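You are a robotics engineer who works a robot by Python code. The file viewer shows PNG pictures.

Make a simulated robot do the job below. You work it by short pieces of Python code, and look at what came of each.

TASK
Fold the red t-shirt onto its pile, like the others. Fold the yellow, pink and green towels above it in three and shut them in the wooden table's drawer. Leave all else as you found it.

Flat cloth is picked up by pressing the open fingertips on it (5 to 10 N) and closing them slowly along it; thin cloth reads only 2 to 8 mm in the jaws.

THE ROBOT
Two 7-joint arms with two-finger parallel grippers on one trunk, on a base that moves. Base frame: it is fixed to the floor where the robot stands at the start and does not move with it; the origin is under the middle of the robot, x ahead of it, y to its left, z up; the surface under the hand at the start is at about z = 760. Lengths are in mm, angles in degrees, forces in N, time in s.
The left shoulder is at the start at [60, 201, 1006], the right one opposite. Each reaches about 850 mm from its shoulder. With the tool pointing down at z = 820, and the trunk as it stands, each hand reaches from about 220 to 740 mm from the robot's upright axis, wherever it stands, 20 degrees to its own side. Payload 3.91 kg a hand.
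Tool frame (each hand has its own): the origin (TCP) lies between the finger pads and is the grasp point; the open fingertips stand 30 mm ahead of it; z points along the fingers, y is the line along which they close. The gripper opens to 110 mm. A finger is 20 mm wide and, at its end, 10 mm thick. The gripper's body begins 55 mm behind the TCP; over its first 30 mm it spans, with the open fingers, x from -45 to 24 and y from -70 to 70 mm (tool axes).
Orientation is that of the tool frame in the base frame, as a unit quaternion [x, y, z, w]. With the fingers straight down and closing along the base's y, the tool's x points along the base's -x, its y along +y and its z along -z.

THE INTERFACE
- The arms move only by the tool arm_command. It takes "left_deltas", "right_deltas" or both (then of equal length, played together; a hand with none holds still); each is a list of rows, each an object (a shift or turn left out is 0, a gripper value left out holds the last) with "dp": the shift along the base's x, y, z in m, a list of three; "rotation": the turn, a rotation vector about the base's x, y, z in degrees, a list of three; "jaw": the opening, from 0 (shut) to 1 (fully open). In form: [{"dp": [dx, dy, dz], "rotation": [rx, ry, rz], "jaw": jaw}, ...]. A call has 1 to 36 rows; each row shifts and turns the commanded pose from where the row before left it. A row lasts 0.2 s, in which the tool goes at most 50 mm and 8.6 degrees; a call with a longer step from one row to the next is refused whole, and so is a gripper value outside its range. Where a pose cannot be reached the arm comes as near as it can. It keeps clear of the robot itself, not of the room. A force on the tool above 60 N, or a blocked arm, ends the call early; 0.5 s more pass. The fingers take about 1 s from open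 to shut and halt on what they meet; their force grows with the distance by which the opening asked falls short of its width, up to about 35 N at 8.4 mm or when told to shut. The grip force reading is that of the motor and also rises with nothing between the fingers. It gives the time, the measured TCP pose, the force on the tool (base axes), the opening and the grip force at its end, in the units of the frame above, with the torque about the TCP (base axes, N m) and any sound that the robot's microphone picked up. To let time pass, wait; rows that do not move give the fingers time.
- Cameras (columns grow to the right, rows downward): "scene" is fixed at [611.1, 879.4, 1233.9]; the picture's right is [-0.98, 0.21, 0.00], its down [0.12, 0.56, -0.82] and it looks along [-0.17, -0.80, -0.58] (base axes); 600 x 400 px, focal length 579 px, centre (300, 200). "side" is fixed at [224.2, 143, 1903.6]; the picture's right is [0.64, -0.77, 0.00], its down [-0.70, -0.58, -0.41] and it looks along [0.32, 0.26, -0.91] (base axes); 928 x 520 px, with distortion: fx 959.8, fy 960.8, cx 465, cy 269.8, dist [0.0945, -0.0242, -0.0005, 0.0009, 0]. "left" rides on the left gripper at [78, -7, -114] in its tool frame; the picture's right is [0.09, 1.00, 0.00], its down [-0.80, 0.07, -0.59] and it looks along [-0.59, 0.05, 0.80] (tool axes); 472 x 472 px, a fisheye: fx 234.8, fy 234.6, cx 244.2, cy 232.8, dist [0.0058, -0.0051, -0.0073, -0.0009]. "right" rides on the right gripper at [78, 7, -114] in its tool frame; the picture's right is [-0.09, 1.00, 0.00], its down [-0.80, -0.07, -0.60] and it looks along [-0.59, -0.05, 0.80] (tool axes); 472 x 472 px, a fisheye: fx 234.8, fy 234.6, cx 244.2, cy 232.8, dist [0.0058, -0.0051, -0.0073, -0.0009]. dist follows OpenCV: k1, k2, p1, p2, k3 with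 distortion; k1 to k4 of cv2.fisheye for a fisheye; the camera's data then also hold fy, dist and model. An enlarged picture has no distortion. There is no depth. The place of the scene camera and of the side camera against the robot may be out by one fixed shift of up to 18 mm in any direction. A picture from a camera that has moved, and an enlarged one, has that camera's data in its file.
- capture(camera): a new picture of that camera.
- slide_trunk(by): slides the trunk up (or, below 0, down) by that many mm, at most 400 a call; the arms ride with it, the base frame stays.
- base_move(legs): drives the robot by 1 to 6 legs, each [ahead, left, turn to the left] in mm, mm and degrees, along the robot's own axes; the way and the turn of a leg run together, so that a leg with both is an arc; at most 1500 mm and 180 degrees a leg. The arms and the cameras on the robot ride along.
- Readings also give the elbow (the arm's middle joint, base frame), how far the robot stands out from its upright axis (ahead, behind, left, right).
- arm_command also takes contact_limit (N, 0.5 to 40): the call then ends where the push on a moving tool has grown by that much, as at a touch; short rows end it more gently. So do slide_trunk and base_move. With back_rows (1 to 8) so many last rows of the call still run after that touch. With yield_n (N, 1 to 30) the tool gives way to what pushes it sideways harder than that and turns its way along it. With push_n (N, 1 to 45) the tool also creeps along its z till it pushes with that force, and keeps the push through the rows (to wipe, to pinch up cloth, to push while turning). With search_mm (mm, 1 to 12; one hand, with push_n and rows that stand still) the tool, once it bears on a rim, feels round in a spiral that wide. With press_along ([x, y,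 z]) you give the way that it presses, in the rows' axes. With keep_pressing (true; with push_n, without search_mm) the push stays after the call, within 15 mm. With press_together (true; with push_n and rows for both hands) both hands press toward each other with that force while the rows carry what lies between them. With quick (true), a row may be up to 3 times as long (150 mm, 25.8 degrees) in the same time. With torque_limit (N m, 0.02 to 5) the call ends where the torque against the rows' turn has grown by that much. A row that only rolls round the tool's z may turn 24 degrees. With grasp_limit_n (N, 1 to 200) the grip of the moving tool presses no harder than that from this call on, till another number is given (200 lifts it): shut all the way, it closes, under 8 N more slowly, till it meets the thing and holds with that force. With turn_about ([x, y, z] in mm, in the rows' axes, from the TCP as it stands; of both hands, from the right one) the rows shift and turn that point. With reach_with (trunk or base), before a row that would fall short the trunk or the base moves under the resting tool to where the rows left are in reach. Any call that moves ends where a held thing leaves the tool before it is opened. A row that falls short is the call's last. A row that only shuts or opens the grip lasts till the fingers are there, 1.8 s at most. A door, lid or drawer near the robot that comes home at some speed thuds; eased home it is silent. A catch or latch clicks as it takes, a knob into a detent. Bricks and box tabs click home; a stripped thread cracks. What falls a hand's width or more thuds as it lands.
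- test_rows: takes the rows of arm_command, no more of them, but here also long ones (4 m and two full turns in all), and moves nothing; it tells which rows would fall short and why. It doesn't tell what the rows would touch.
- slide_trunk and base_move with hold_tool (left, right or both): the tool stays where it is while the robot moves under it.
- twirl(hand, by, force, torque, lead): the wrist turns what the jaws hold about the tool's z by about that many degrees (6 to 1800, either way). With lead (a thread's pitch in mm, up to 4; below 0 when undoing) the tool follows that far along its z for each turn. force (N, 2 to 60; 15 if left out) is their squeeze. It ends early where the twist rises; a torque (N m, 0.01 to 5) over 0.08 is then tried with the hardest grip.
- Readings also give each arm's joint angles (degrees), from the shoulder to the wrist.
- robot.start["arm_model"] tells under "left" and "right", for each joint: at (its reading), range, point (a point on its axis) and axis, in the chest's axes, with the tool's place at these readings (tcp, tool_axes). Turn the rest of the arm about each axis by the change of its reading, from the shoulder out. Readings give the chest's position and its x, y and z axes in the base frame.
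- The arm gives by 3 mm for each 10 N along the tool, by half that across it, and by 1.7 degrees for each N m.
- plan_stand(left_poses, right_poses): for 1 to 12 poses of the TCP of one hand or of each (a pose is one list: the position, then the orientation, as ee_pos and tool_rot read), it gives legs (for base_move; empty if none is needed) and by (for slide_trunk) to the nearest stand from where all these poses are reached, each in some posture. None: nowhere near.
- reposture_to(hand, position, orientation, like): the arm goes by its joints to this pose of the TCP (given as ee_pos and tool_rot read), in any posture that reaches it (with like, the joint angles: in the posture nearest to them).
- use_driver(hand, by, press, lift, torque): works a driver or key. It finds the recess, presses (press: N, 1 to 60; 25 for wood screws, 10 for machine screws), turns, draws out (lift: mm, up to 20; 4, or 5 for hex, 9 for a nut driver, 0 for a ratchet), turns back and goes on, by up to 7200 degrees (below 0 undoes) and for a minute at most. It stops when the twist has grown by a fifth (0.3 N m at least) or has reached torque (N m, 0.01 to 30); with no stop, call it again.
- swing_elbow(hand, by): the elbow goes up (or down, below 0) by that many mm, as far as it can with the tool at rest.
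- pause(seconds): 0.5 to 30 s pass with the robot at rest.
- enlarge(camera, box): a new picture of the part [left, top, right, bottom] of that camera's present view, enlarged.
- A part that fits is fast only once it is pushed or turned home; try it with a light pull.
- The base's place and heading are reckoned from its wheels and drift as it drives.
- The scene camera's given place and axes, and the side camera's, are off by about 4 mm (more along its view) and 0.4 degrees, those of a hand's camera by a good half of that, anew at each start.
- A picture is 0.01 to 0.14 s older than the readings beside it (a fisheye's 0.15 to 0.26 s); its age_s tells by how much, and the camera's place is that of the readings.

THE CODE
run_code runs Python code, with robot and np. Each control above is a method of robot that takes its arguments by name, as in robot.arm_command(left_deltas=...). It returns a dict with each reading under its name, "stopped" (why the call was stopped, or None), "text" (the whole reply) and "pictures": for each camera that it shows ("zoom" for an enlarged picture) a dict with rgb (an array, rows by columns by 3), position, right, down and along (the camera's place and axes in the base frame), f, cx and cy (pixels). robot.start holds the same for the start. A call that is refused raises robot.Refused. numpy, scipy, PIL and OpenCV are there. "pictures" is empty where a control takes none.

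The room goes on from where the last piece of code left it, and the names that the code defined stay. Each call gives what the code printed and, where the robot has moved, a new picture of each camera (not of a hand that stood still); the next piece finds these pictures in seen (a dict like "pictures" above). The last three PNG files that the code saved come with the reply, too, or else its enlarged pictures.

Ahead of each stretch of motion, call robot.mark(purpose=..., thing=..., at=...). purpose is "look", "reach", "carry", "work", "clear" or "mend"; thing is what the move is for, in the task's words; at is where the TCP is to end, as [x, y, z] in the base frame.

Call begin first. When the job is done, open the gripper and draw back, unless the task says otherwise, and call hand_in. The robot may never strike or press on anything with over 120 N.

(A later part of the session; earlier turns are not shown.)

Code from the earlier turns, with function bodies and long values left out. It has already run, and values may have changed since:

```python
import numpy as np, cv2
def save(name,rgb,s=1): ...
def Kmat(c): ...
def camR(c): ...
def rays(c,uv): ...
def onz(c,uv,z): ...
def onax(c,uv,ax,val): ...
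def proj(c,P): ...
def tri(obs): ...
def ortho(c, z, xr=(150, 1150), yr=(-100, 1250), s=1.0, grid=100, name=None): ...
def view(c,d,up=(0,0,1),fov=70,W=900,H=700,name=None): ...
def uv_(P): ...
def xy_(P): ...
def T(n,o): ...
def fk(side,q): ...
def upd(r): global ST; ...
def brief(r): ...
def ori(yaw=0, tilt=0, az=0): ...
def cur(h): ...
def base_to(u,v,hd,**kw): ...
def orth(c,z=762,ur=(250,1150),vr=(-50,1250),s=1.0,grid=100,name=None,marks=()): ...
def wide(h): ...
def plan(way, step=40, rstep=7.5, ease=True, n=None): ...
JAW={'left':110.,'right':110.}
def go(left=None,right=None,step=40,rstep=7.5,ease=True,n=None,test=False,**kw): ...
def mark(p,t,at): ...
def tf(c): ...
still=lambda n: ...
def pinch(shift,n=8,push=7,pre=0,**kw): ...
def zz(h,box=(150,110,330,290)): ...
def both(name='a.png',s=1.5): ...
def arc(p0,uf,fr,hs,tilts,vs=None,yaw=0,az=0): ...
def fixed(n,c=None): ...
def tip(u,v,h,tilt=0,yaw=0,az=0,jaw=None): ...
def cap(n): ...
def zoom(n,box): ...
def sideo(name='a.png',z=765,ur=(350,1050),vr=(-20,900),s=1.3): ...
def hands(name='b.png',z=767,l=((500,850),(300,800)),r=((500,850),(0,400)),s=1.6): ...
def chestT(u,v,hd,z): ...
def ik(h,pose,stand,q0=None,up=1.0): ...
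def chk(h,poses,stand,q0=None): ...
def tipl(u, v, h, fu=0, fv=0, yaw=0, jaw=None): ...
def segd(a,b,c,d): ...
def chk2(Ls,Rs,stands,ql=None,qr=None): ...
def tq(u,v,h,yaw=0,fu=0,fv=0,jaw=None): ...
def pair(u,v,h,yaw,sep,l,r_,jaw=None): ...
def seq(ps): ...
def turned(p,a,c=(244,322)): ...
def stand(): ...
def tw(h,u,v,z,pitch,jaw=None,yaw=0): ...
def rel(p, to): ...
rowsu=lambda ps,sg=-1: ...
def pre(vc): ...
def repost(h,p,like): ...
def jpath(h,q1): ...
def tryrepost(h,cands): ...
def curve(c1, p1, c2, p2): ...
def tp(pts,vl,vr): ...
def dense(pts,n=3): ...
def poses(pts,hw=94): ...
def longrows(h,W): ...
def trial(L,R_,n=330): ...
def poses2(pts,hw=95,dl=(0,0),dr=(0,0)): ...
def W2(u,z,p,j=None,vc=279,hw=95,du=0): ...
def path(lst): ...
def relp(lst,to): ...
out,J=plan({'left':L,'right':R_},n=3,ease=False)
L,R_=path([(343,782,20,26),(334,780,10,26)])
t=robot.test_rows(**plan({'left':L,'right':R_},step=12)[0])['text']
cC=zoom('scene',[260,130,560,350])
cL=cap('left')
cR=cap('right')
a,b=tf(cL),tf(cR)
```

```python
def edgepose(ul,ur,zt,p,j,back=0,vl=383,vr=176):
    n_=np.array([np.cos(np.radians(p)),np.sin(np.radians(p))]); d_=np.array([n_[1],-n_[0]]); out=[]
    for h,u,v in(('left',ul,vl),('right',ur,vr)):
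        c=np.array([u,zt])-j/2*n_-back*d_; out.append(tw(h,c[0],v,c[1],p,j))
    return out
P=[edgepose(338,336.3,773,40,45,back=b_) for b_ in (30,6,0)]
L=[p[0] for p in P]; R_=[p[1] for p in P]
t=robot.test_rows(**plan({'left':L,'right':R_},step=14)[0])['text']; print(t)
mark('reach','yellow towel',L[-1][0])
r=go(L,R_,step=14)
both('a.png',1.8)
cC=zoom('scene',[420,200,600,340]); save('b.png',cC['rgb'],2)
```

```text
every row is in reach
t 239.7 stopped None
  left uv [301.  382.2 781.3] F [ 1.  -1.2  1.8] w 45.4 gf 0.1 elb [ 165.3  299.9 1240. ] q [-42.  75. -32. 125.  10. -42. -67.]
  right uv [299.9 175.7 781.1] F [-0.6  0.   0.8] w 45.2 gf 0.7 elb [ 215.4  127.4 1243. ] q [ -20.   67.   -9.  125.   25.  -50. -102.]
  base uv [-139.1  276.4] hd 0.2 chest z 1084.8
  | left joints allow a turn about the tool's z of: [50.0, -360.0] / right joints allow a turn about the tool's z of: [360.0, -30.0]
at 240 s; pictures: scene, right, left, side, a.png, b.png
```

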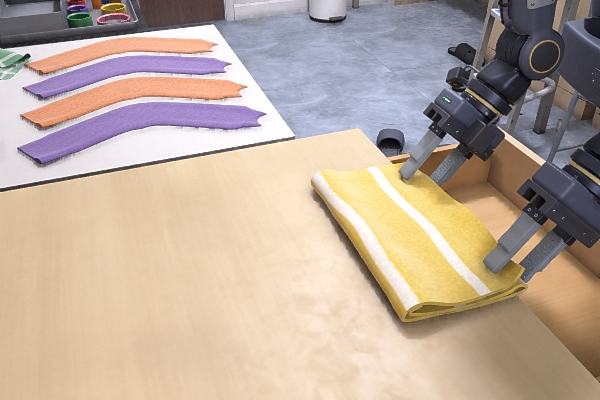

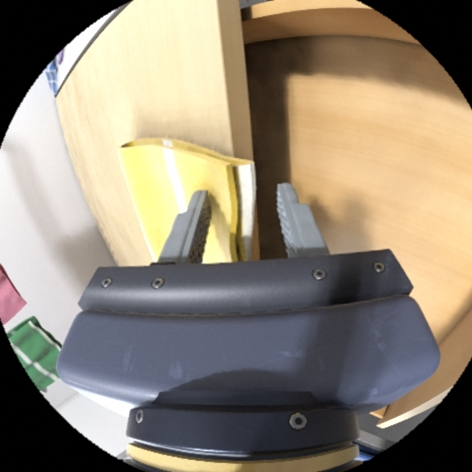

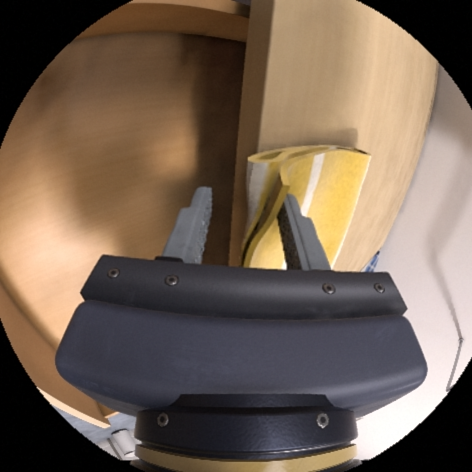

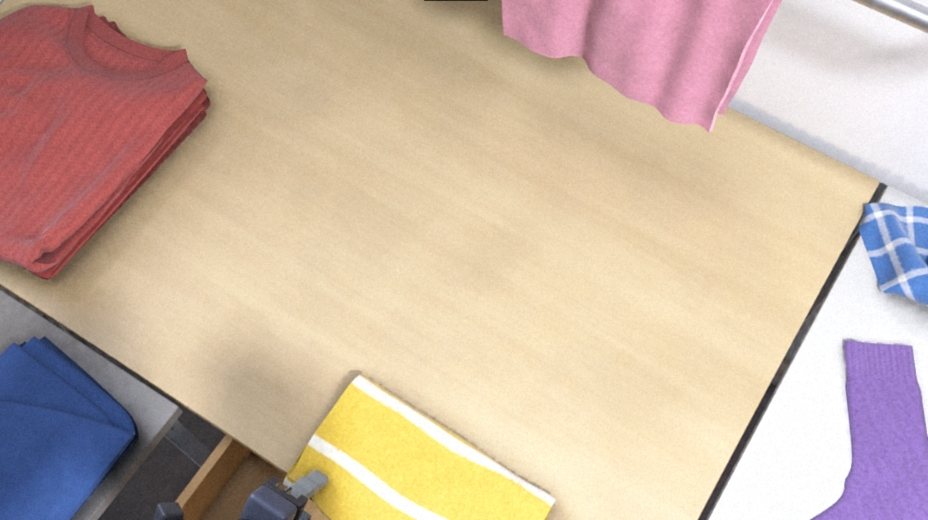

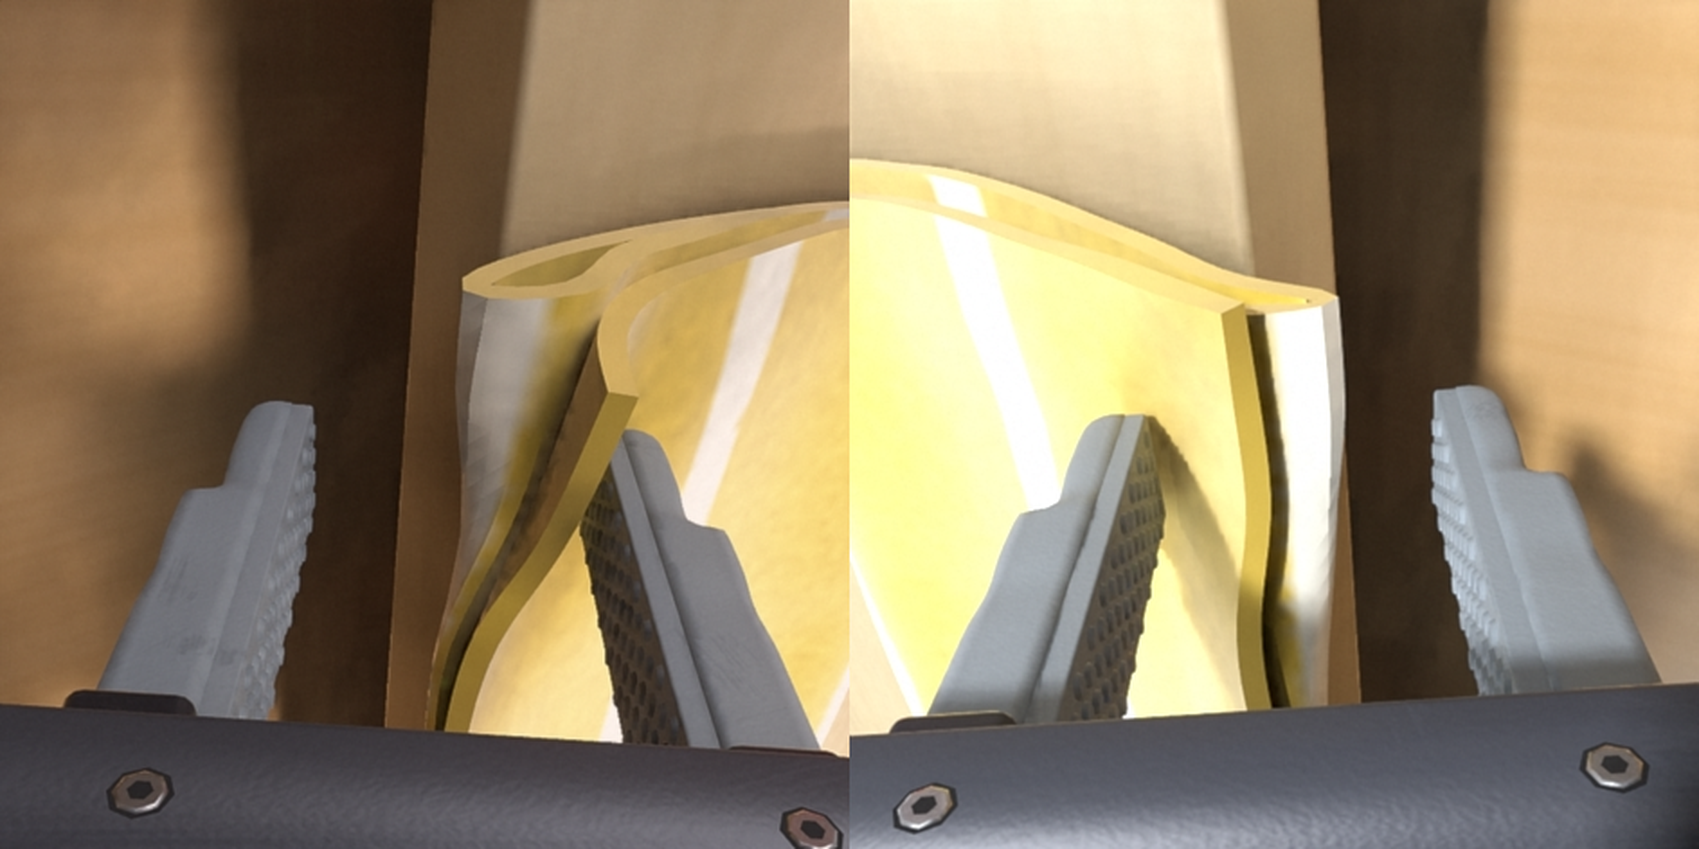

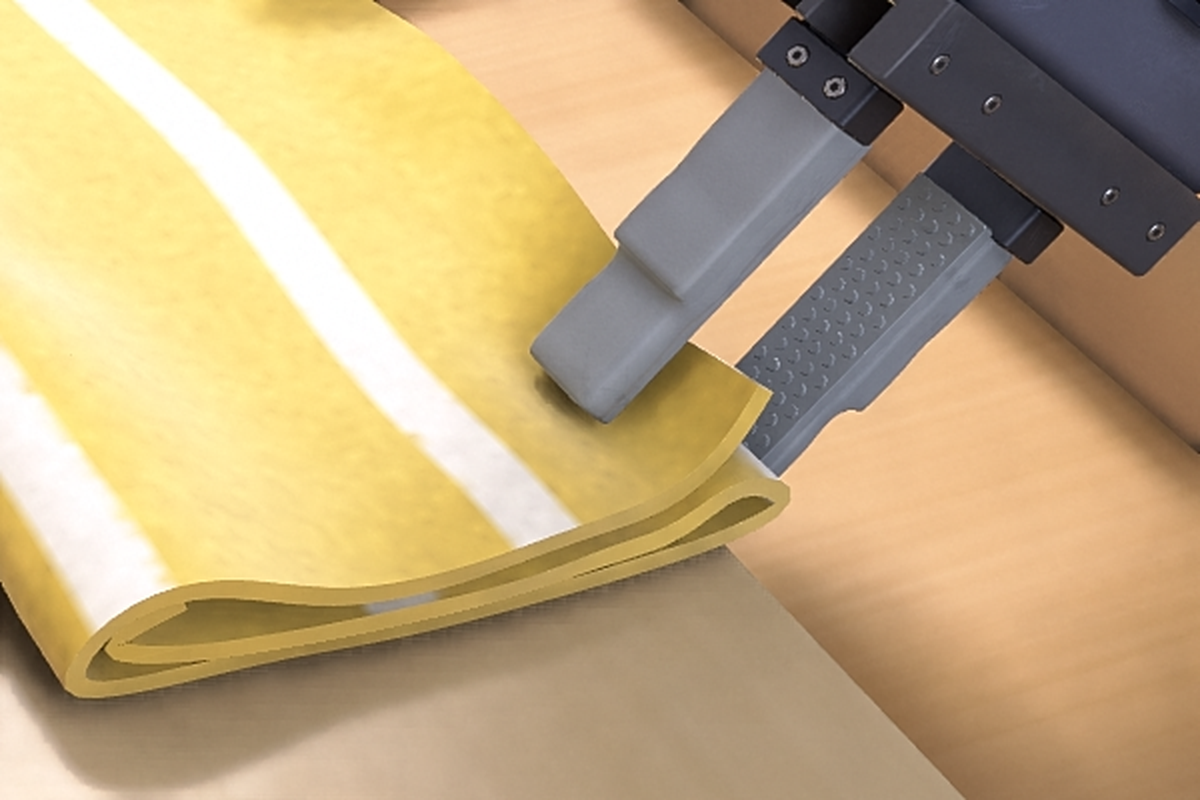

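```python
def edgeclose(p,j0=45,j1=10,n=8):
    sh=xy_(np.array([np.cos(np.radians(p)),0,np.sin(np.radians(p))]))*(j0-j1)/2/(n-1)/1000
    rows=[{'dp':[float(a) for a in (sh if i else 0*sh)],'jaw':float(max(0,j0-(j0-j1)/(n-1)*(i+1))/110)} for i in range(n)]+[{'dp':[0,0,0],'jaw':0.}]*3
    JAW['left']=JAW['right']=0.
    return brief(robot.arm_command(left_deltas=rows,right_deltas=rows))
r=edgeclose(40)
both('a.png',1.8)
cC=zoom('scene',[420,200,600,340]); save('b.png',cC['rgb'],2)
```

```text
t 247.6 stopped None
  left uv [314.4 381.9 794.1] F [ 1.3 -3.4  5.4] w 8.4 gf 18.6 elb [ 161.2  307.4 1254. ] q [-42.  73. -33. 124.   9. -39. -68.]
  right uv [313.  176.1 792.7] F [-1.1  1.8  2.2] w 9.0 gf 32.9 elb [ 209.1  125.1 1256. ] q [ -20.   65.  -10.  124.   26.  -47. -103.]
  base uv [-139.1  276.4] hd 0.2 chest z 1084.7
  | left joints allow a turn about the tool's z of: [60.0, -360.0] / right joints allow a turn about the tool's z of: [360.0, -40.0]
at 248 s; pictures: scene, right, left, side, a.png, b.png
```

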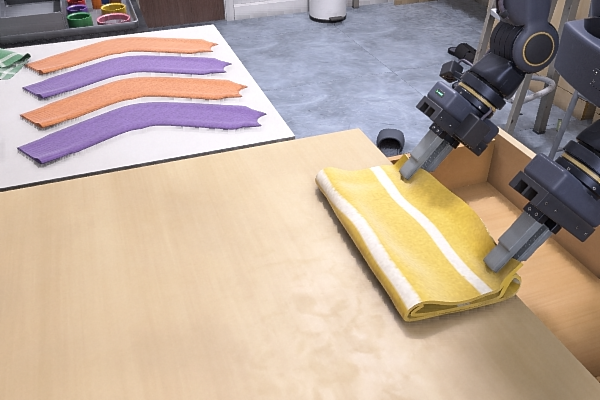

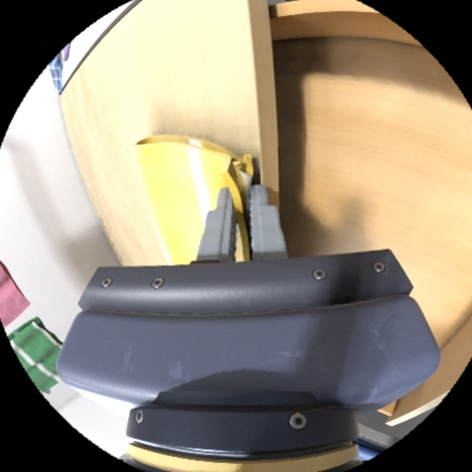

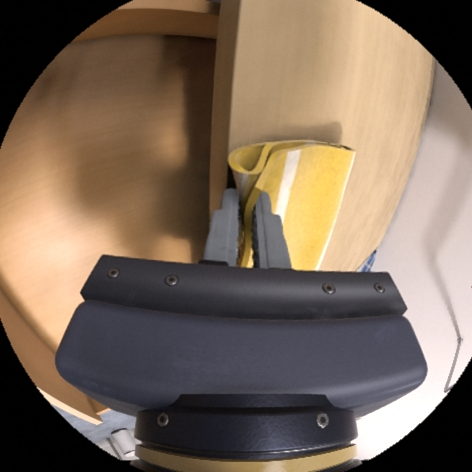

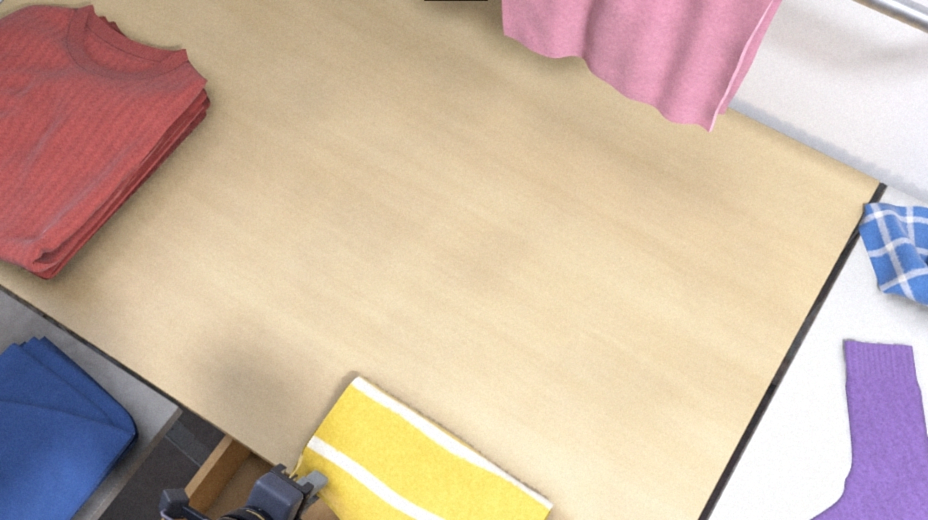

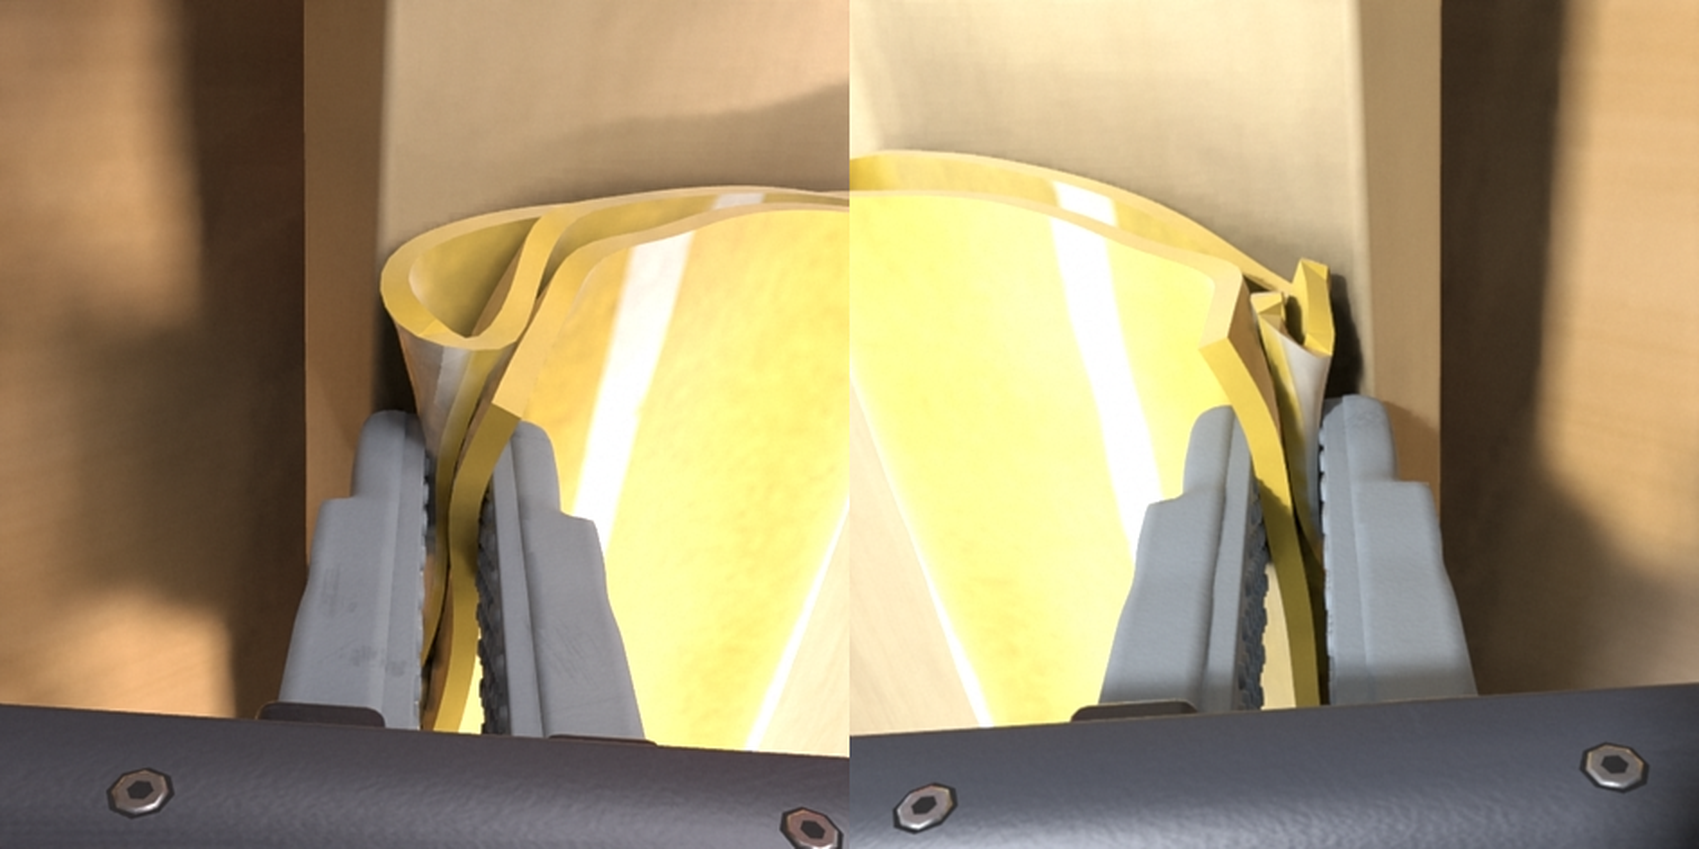

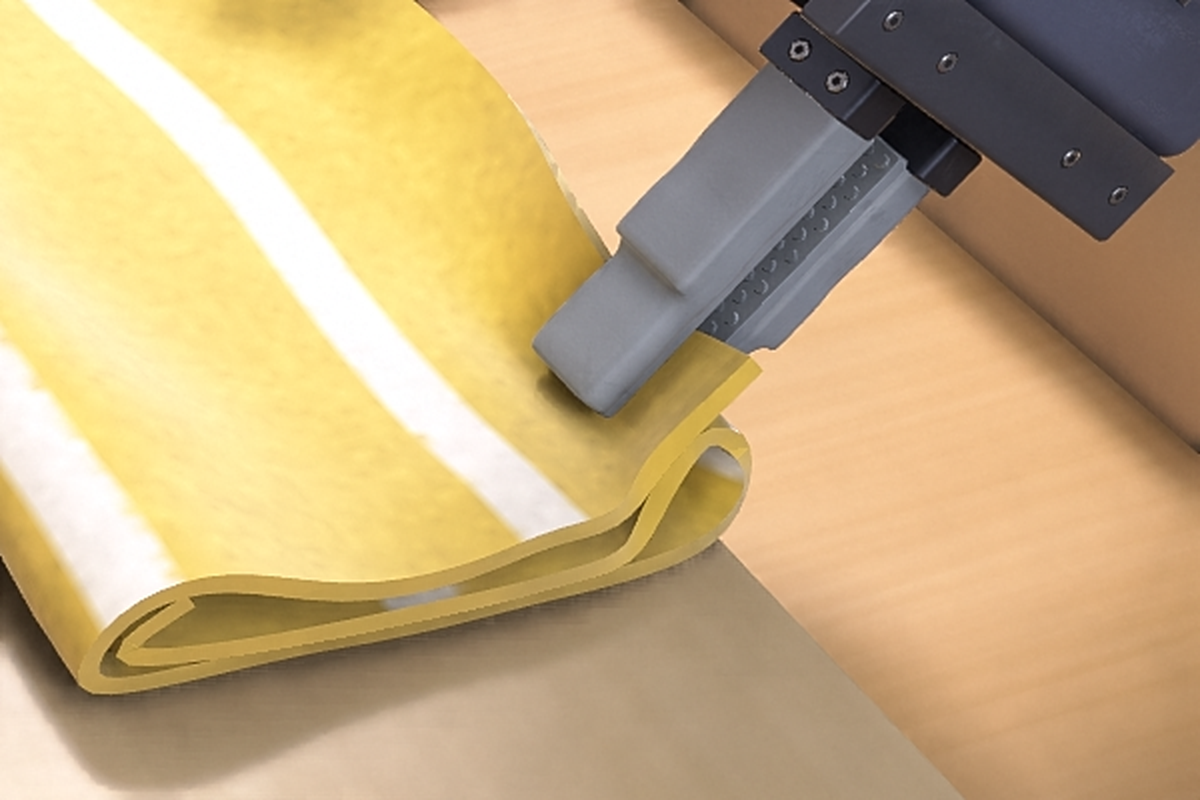

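```python
K=dict(vc=279.5,hw=103.5)
L,R_=path([(337,792,40,None,K),(340,845,32,None,K),(322,898,20,None,K),(292,885,14,None,K),(284,790,14,None,K)])
t=robot.test_rows(**plan({'left':L,'right':R_},step=24)[0])['text']; print(t)
if 'every row' in t:
    mark('carry','yellow towel',L[-1][0])
    r=go(L,R_,step=24)
    both('a.png',1.8)
    cC=zoom('scene',[340,110,600,340]); save('b.png',cC['rgb'],2)
```

```text
every row is in reach
t 250.6 stopped None
  left uv [276.5 383.8 817.4] F [ 1.1 -3.   0.6] w 7.6 gf 15.8 elb [ 147.8  385.7 1320. ] q [-36.  56. -28. 120.   1.   0. -73.]
  right uv [276.  177.1 818.9] F [-0.4  2.5 -0.2] w 8.4 gf 30.7 elb [ 140.   185.1 1319. ] q [ -40.   58.  -31.  120.   59.    3. -128.]
  base uv [-139.1  276.4] hd 0.2 chest z 1085.2
  | left joints allow a turn about the tool's z of: [260.0, -320.0] / right joints allow a turn about the tool's z of: [320.0, -260.0]
at 251 s; pictures: scene, right, left, side, a.png, b.png
```

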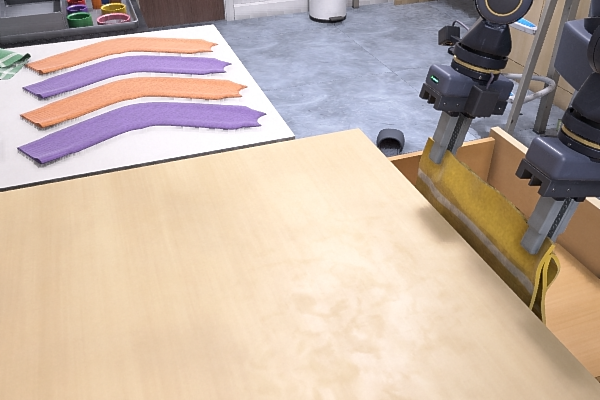

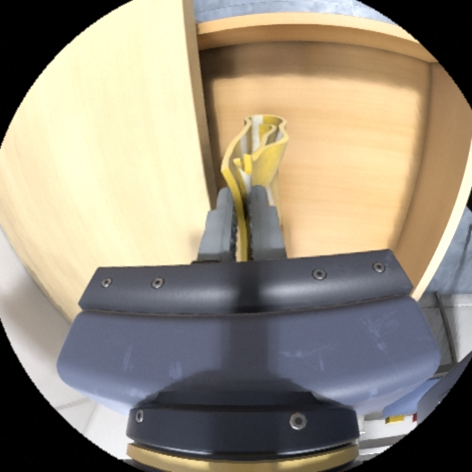

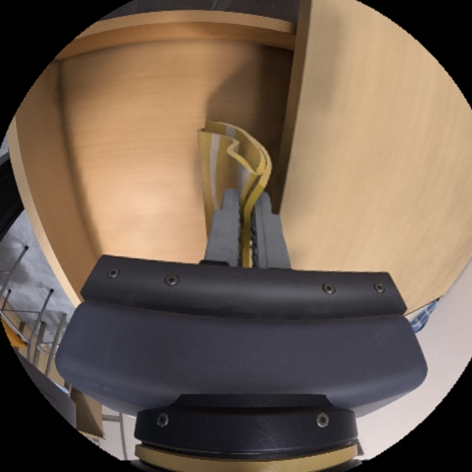

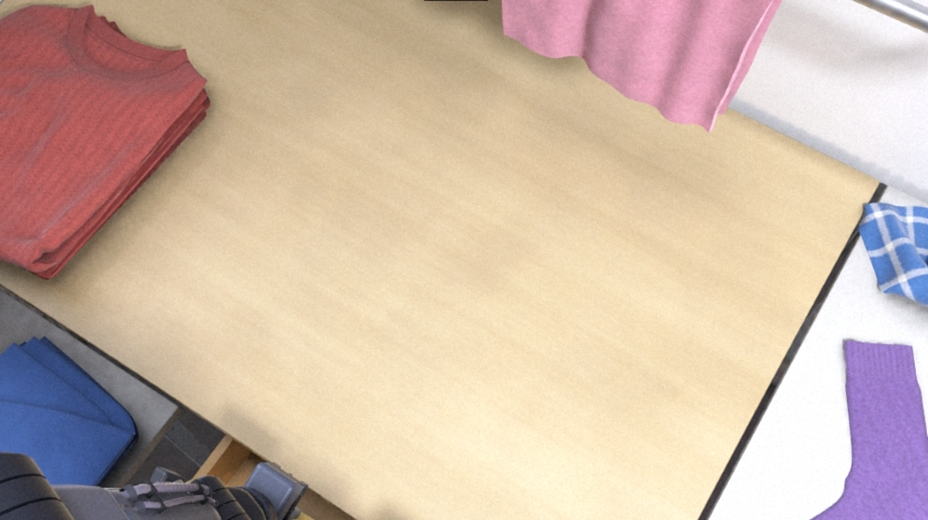

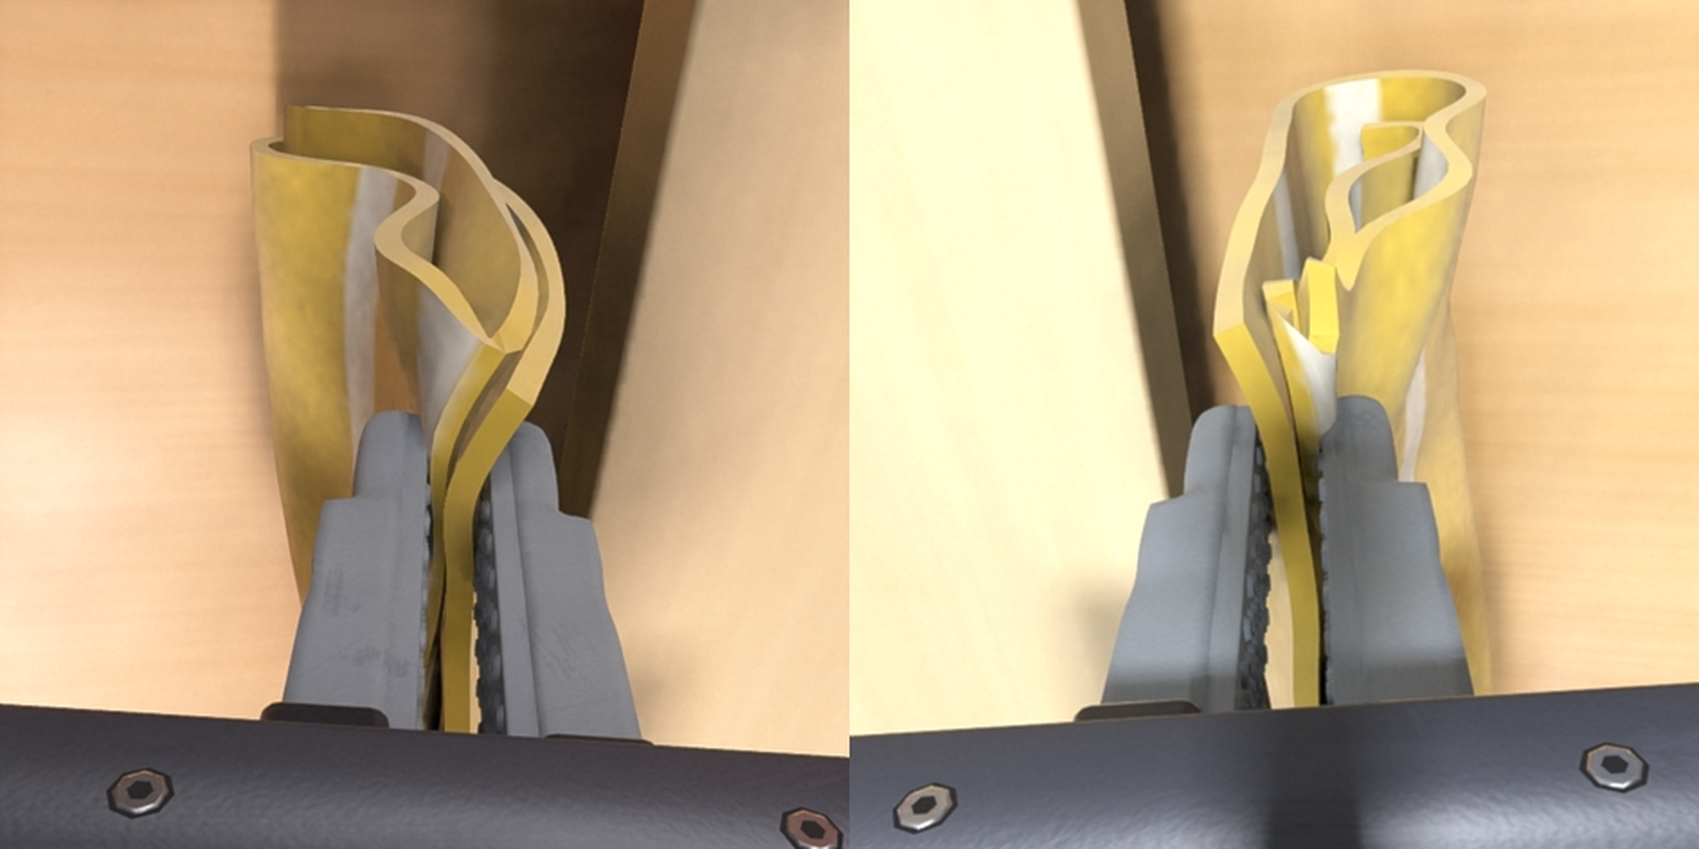

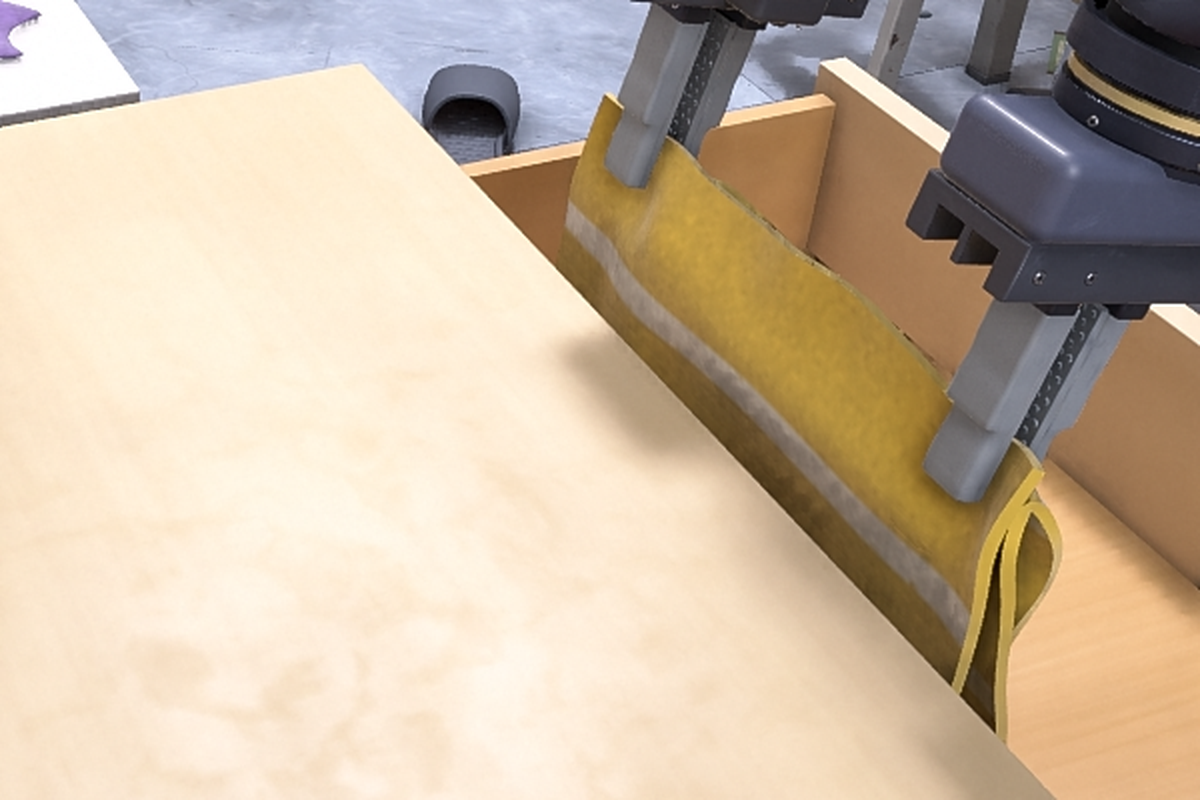

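```python
a,b=tf(zz('left')),tf(zz('right'))
print(onax(b,np.array([(1380-849.6,72),(1290-849.6,100),(1485-849.6,95)])/1.8,1,141))
print(onax(a,np.array([(290,105),(252,145),(400,112)])/1.8,1,416))
both('a.png',1.8)
```

```text
[[291.7 141.  645.8]
 [308.2 141.  679.4]
 [260.8 141.  685. ]]
[[270.  416.  672.9]
 [257.6 416.  715.9]
 [296.6 416.  674.7]]
at 254 s; pictures: a.png
```

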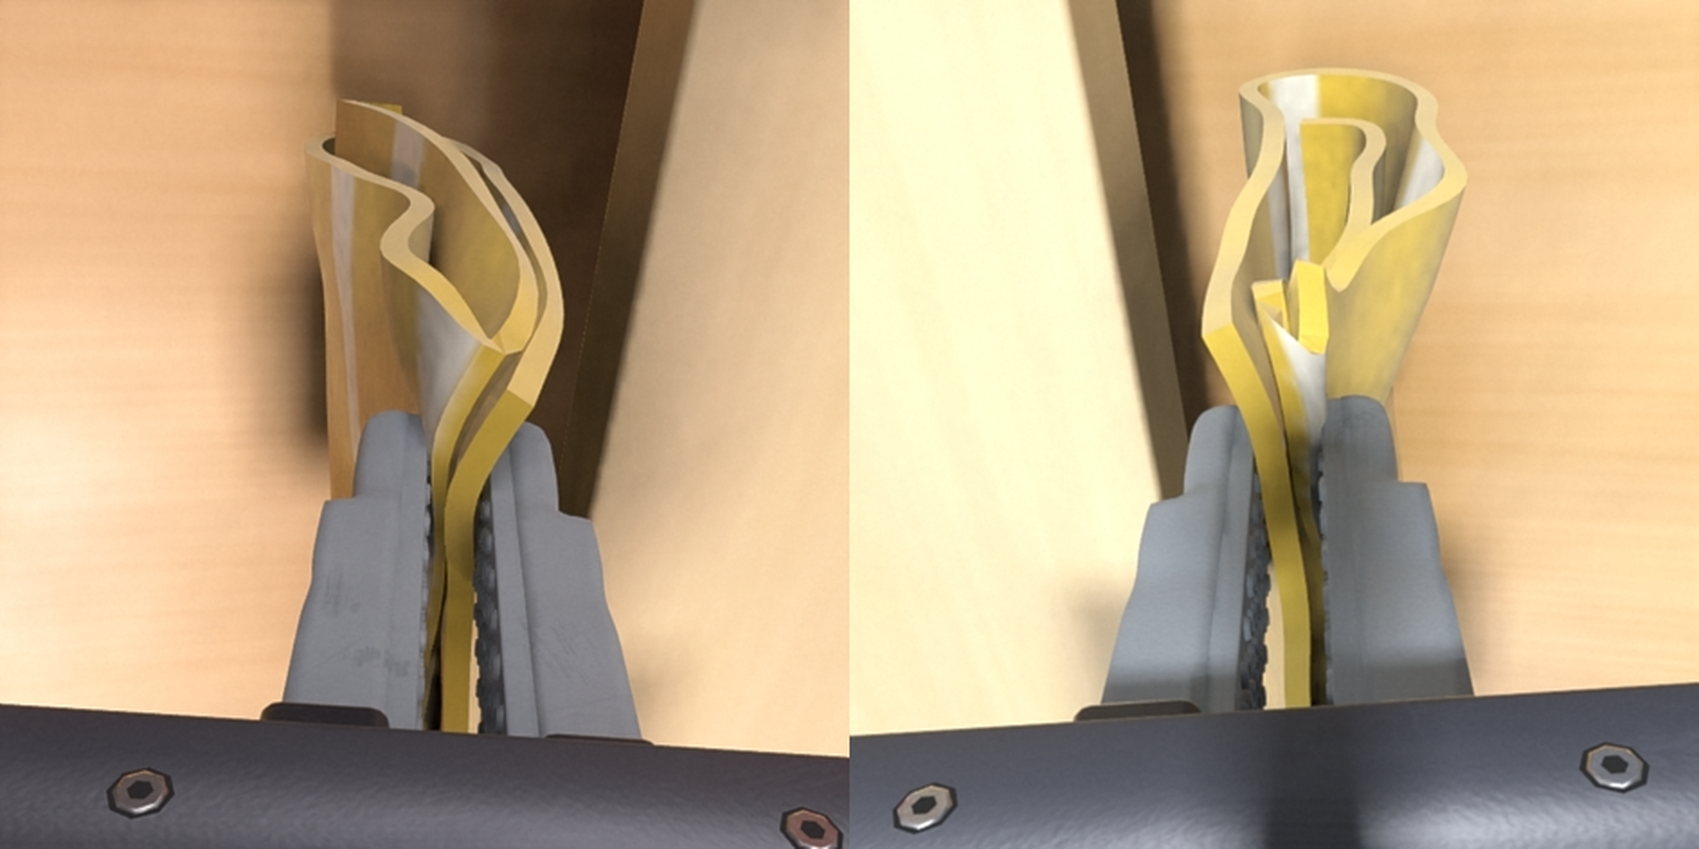

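```python
L,R_=path([(303,785,15,None,K),(301,772,16,None,K),(281,754,19,None,K),(238,716,20,None,K),(196,675,12,None,K),(177,657,7,None,K)])
t=robot.test_rows(**plan({'left':L,'right':R_},step=20)[0])['text']; print(t)
if 'every row' in t:
    mark('carry','yellow towel',L[-1][0])
    r=go(L,R_,step=20)
    both('a.png',1.8)
    hands('b.png',z=648,l=((70,400),(200,520)),r=((70,400),(40,360)),s=2.2)
```

```text
every row is in reach
t 257.1 stopped None
  left uv [173.3 381.8 687.3] F [ 1.2 -2.8  1.1] w 7.8 gf 15.9 elb [ 213.6  347.3 1194. ] q [-28.  80. -20. 123.   5. -20. -71.]
  right uv [173.8 175.  686.5] F [-0.1  2.5 -0.2] w 8.0 gf 28.9 elb [ 244.7  103.6 1178. ] q [ -11.   77.   -3.  122.   40.  -29. -118.]
  base uv [-139.1  276.4] hd 0.2 chest z 1084.0
  | left joints allow a turn about the tool's z of: [130.0, -360.0] / right joints allow a turn about the tool's z of: [360.0, -100.0]
at 257 s; pictures: scene, right, left, side, a.png, b.png
```

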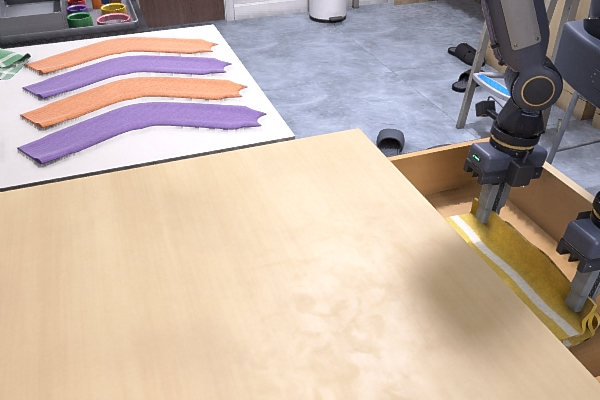

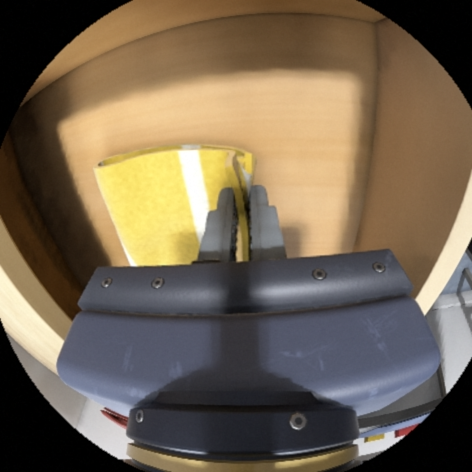

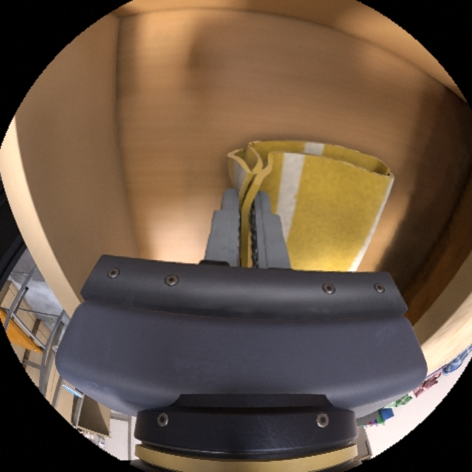

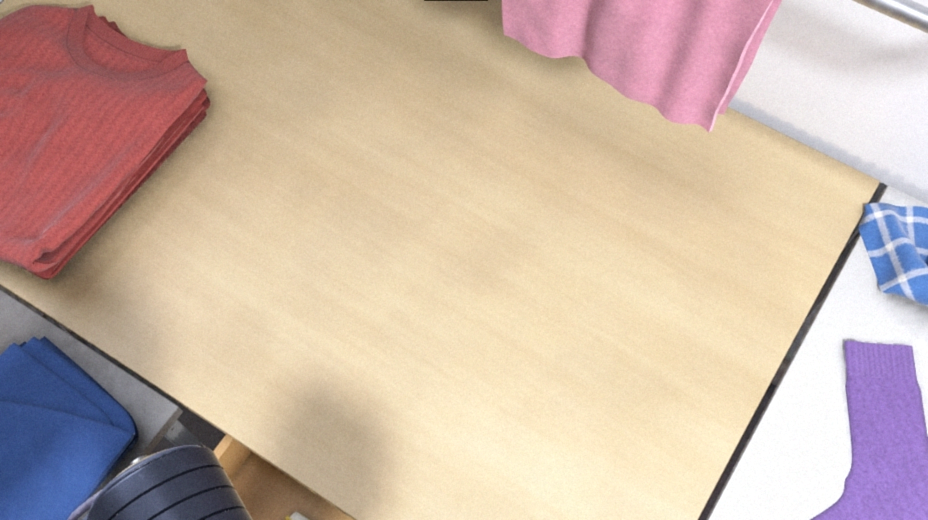

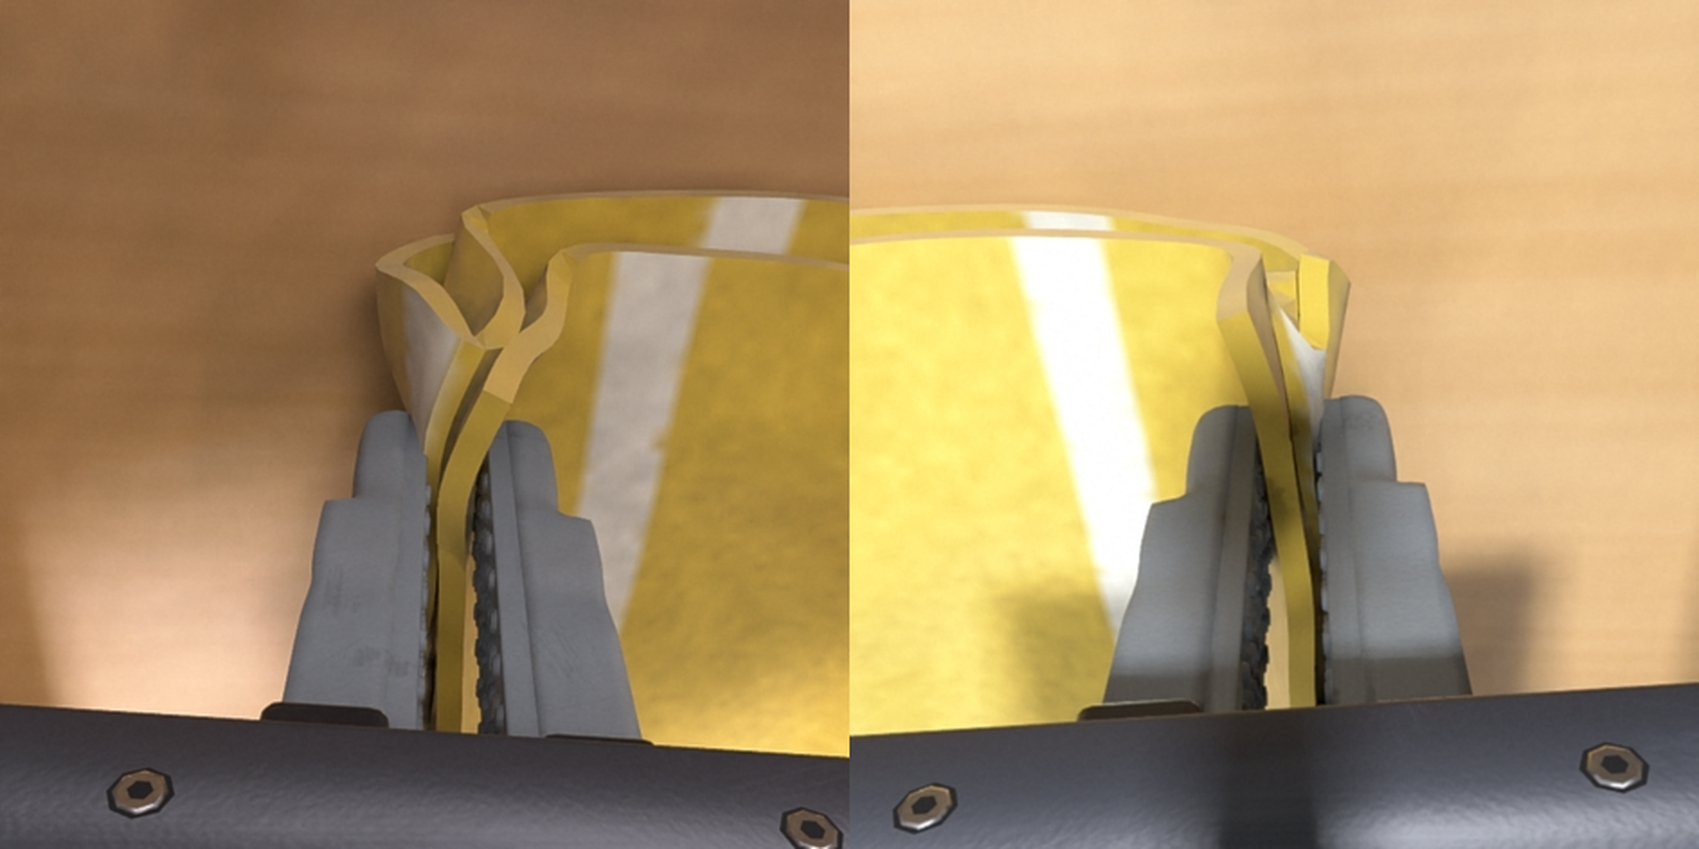

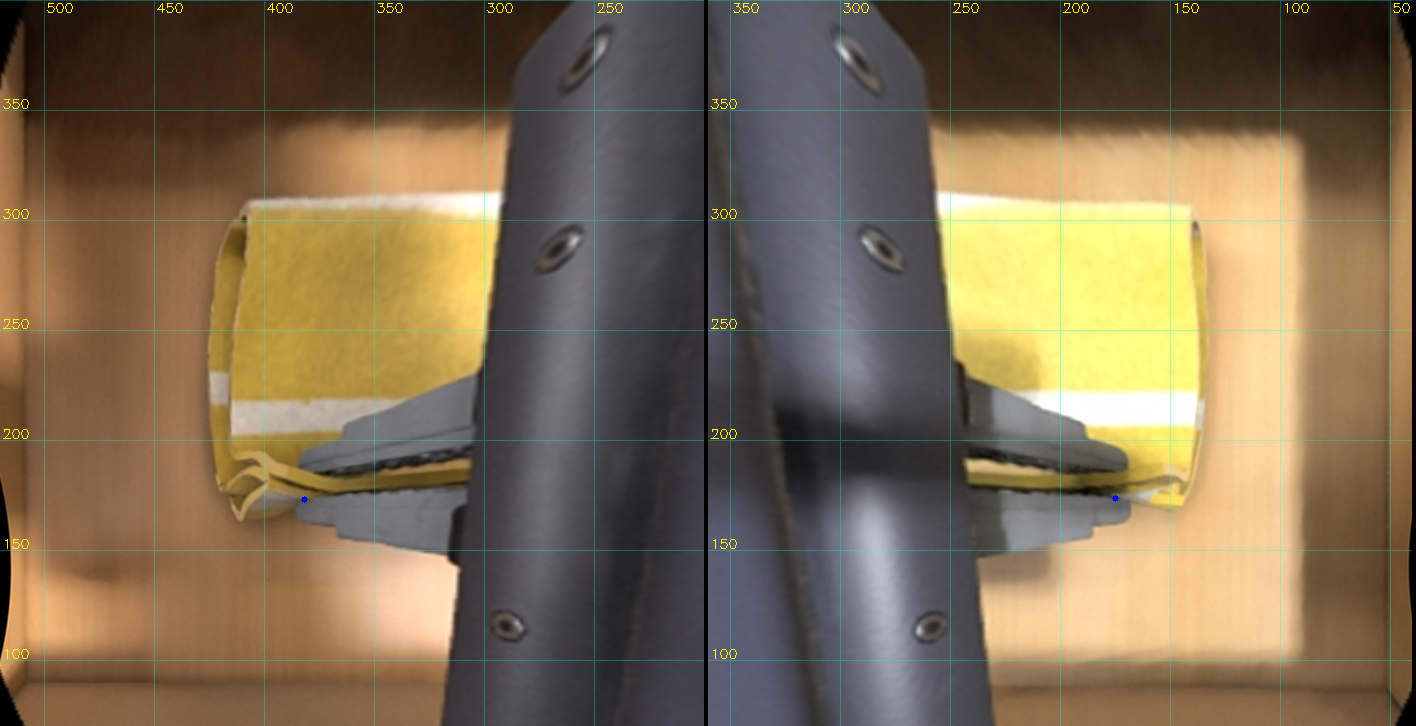

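```python
L,R_=path([(174,658,4,30,K)])
mark('clear','yellow towel',W2(130,700,-8,**K)[0][0])
out,J=plan({'left':L,'right':R_},n=3,ease=False)
for k in out: out[k]+=still(1)
r=brief(robot.arm_command(**out)); JAW.update(J)
L,R_=path([(158,660,-7,30,K),(130,662,-12,30,K),(135,700,-6,30,K),(175,790,12,32,K)])
t=robot.test_rows(**plan({'left':L,'right':R_},step=20)[0])['text']; print(t)
if 'every row' in t:
    r=go(L,R_,step=20)
    hands('b.png',z=650,l=((70,400),(200,520)),r=((70,400),(40,360)),s=2.2)
    cC=zoom('scene',[400,150,600,400]); save('a.png',cC['rgb'],2)
```

```text
t 258.1 stopped None
  left uv [172.4 384.5 687.8] F [ 0.7 -0.1  0.9] w 29.8 gf 0.0 elb [ 216.8  356.9 1198. ] q [-27.  79. -20. 122.   3. -16. -72.]
  right uv [172.4 175.2 688.3] F [ 0.   0.1 -0.1] w 30.0 gf 0.0 elb [ 240.9  114.1 1187. ] q [ -13.   76.   -5.  121.   44.  -23. -120.]
  base uv [-139.1  276.4] hd 0.2 chest z 1084.0
  | left joints allow a turn about the tool's z of: [140.0, -360.0] / right joints allow a turn about the tool's z of: [360.0, -130.0]
every row is in reach
t 260.9 stopped None
  left uv [168.7 382.  819.3] F [ 0.8 -0.3  0.7] w 32.8 gf 0.0 elb [ 119.  357. 1332.] q [-45.  56. -27. 138.   6. -11. -69.]
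  right uv [168.9 176.4 819.3] F [ 0.   0.2 -0.1] w 33.0 gf 0.1 elb [ 155.6  116.7 1325. ] q [ -28.   51.   -8.  138.   54.  -21. -121.]
  base uv [-139.1  276.4] hd 0.2 chest z 1084.7
  | left joints allow a turn about the tool's z of: [180.0, -80.0] / right joints allow a turn about the tool's z of: [70.0, -150.0]
at 261 s; pictures: scene, right, left, side, b.png, a.png
```

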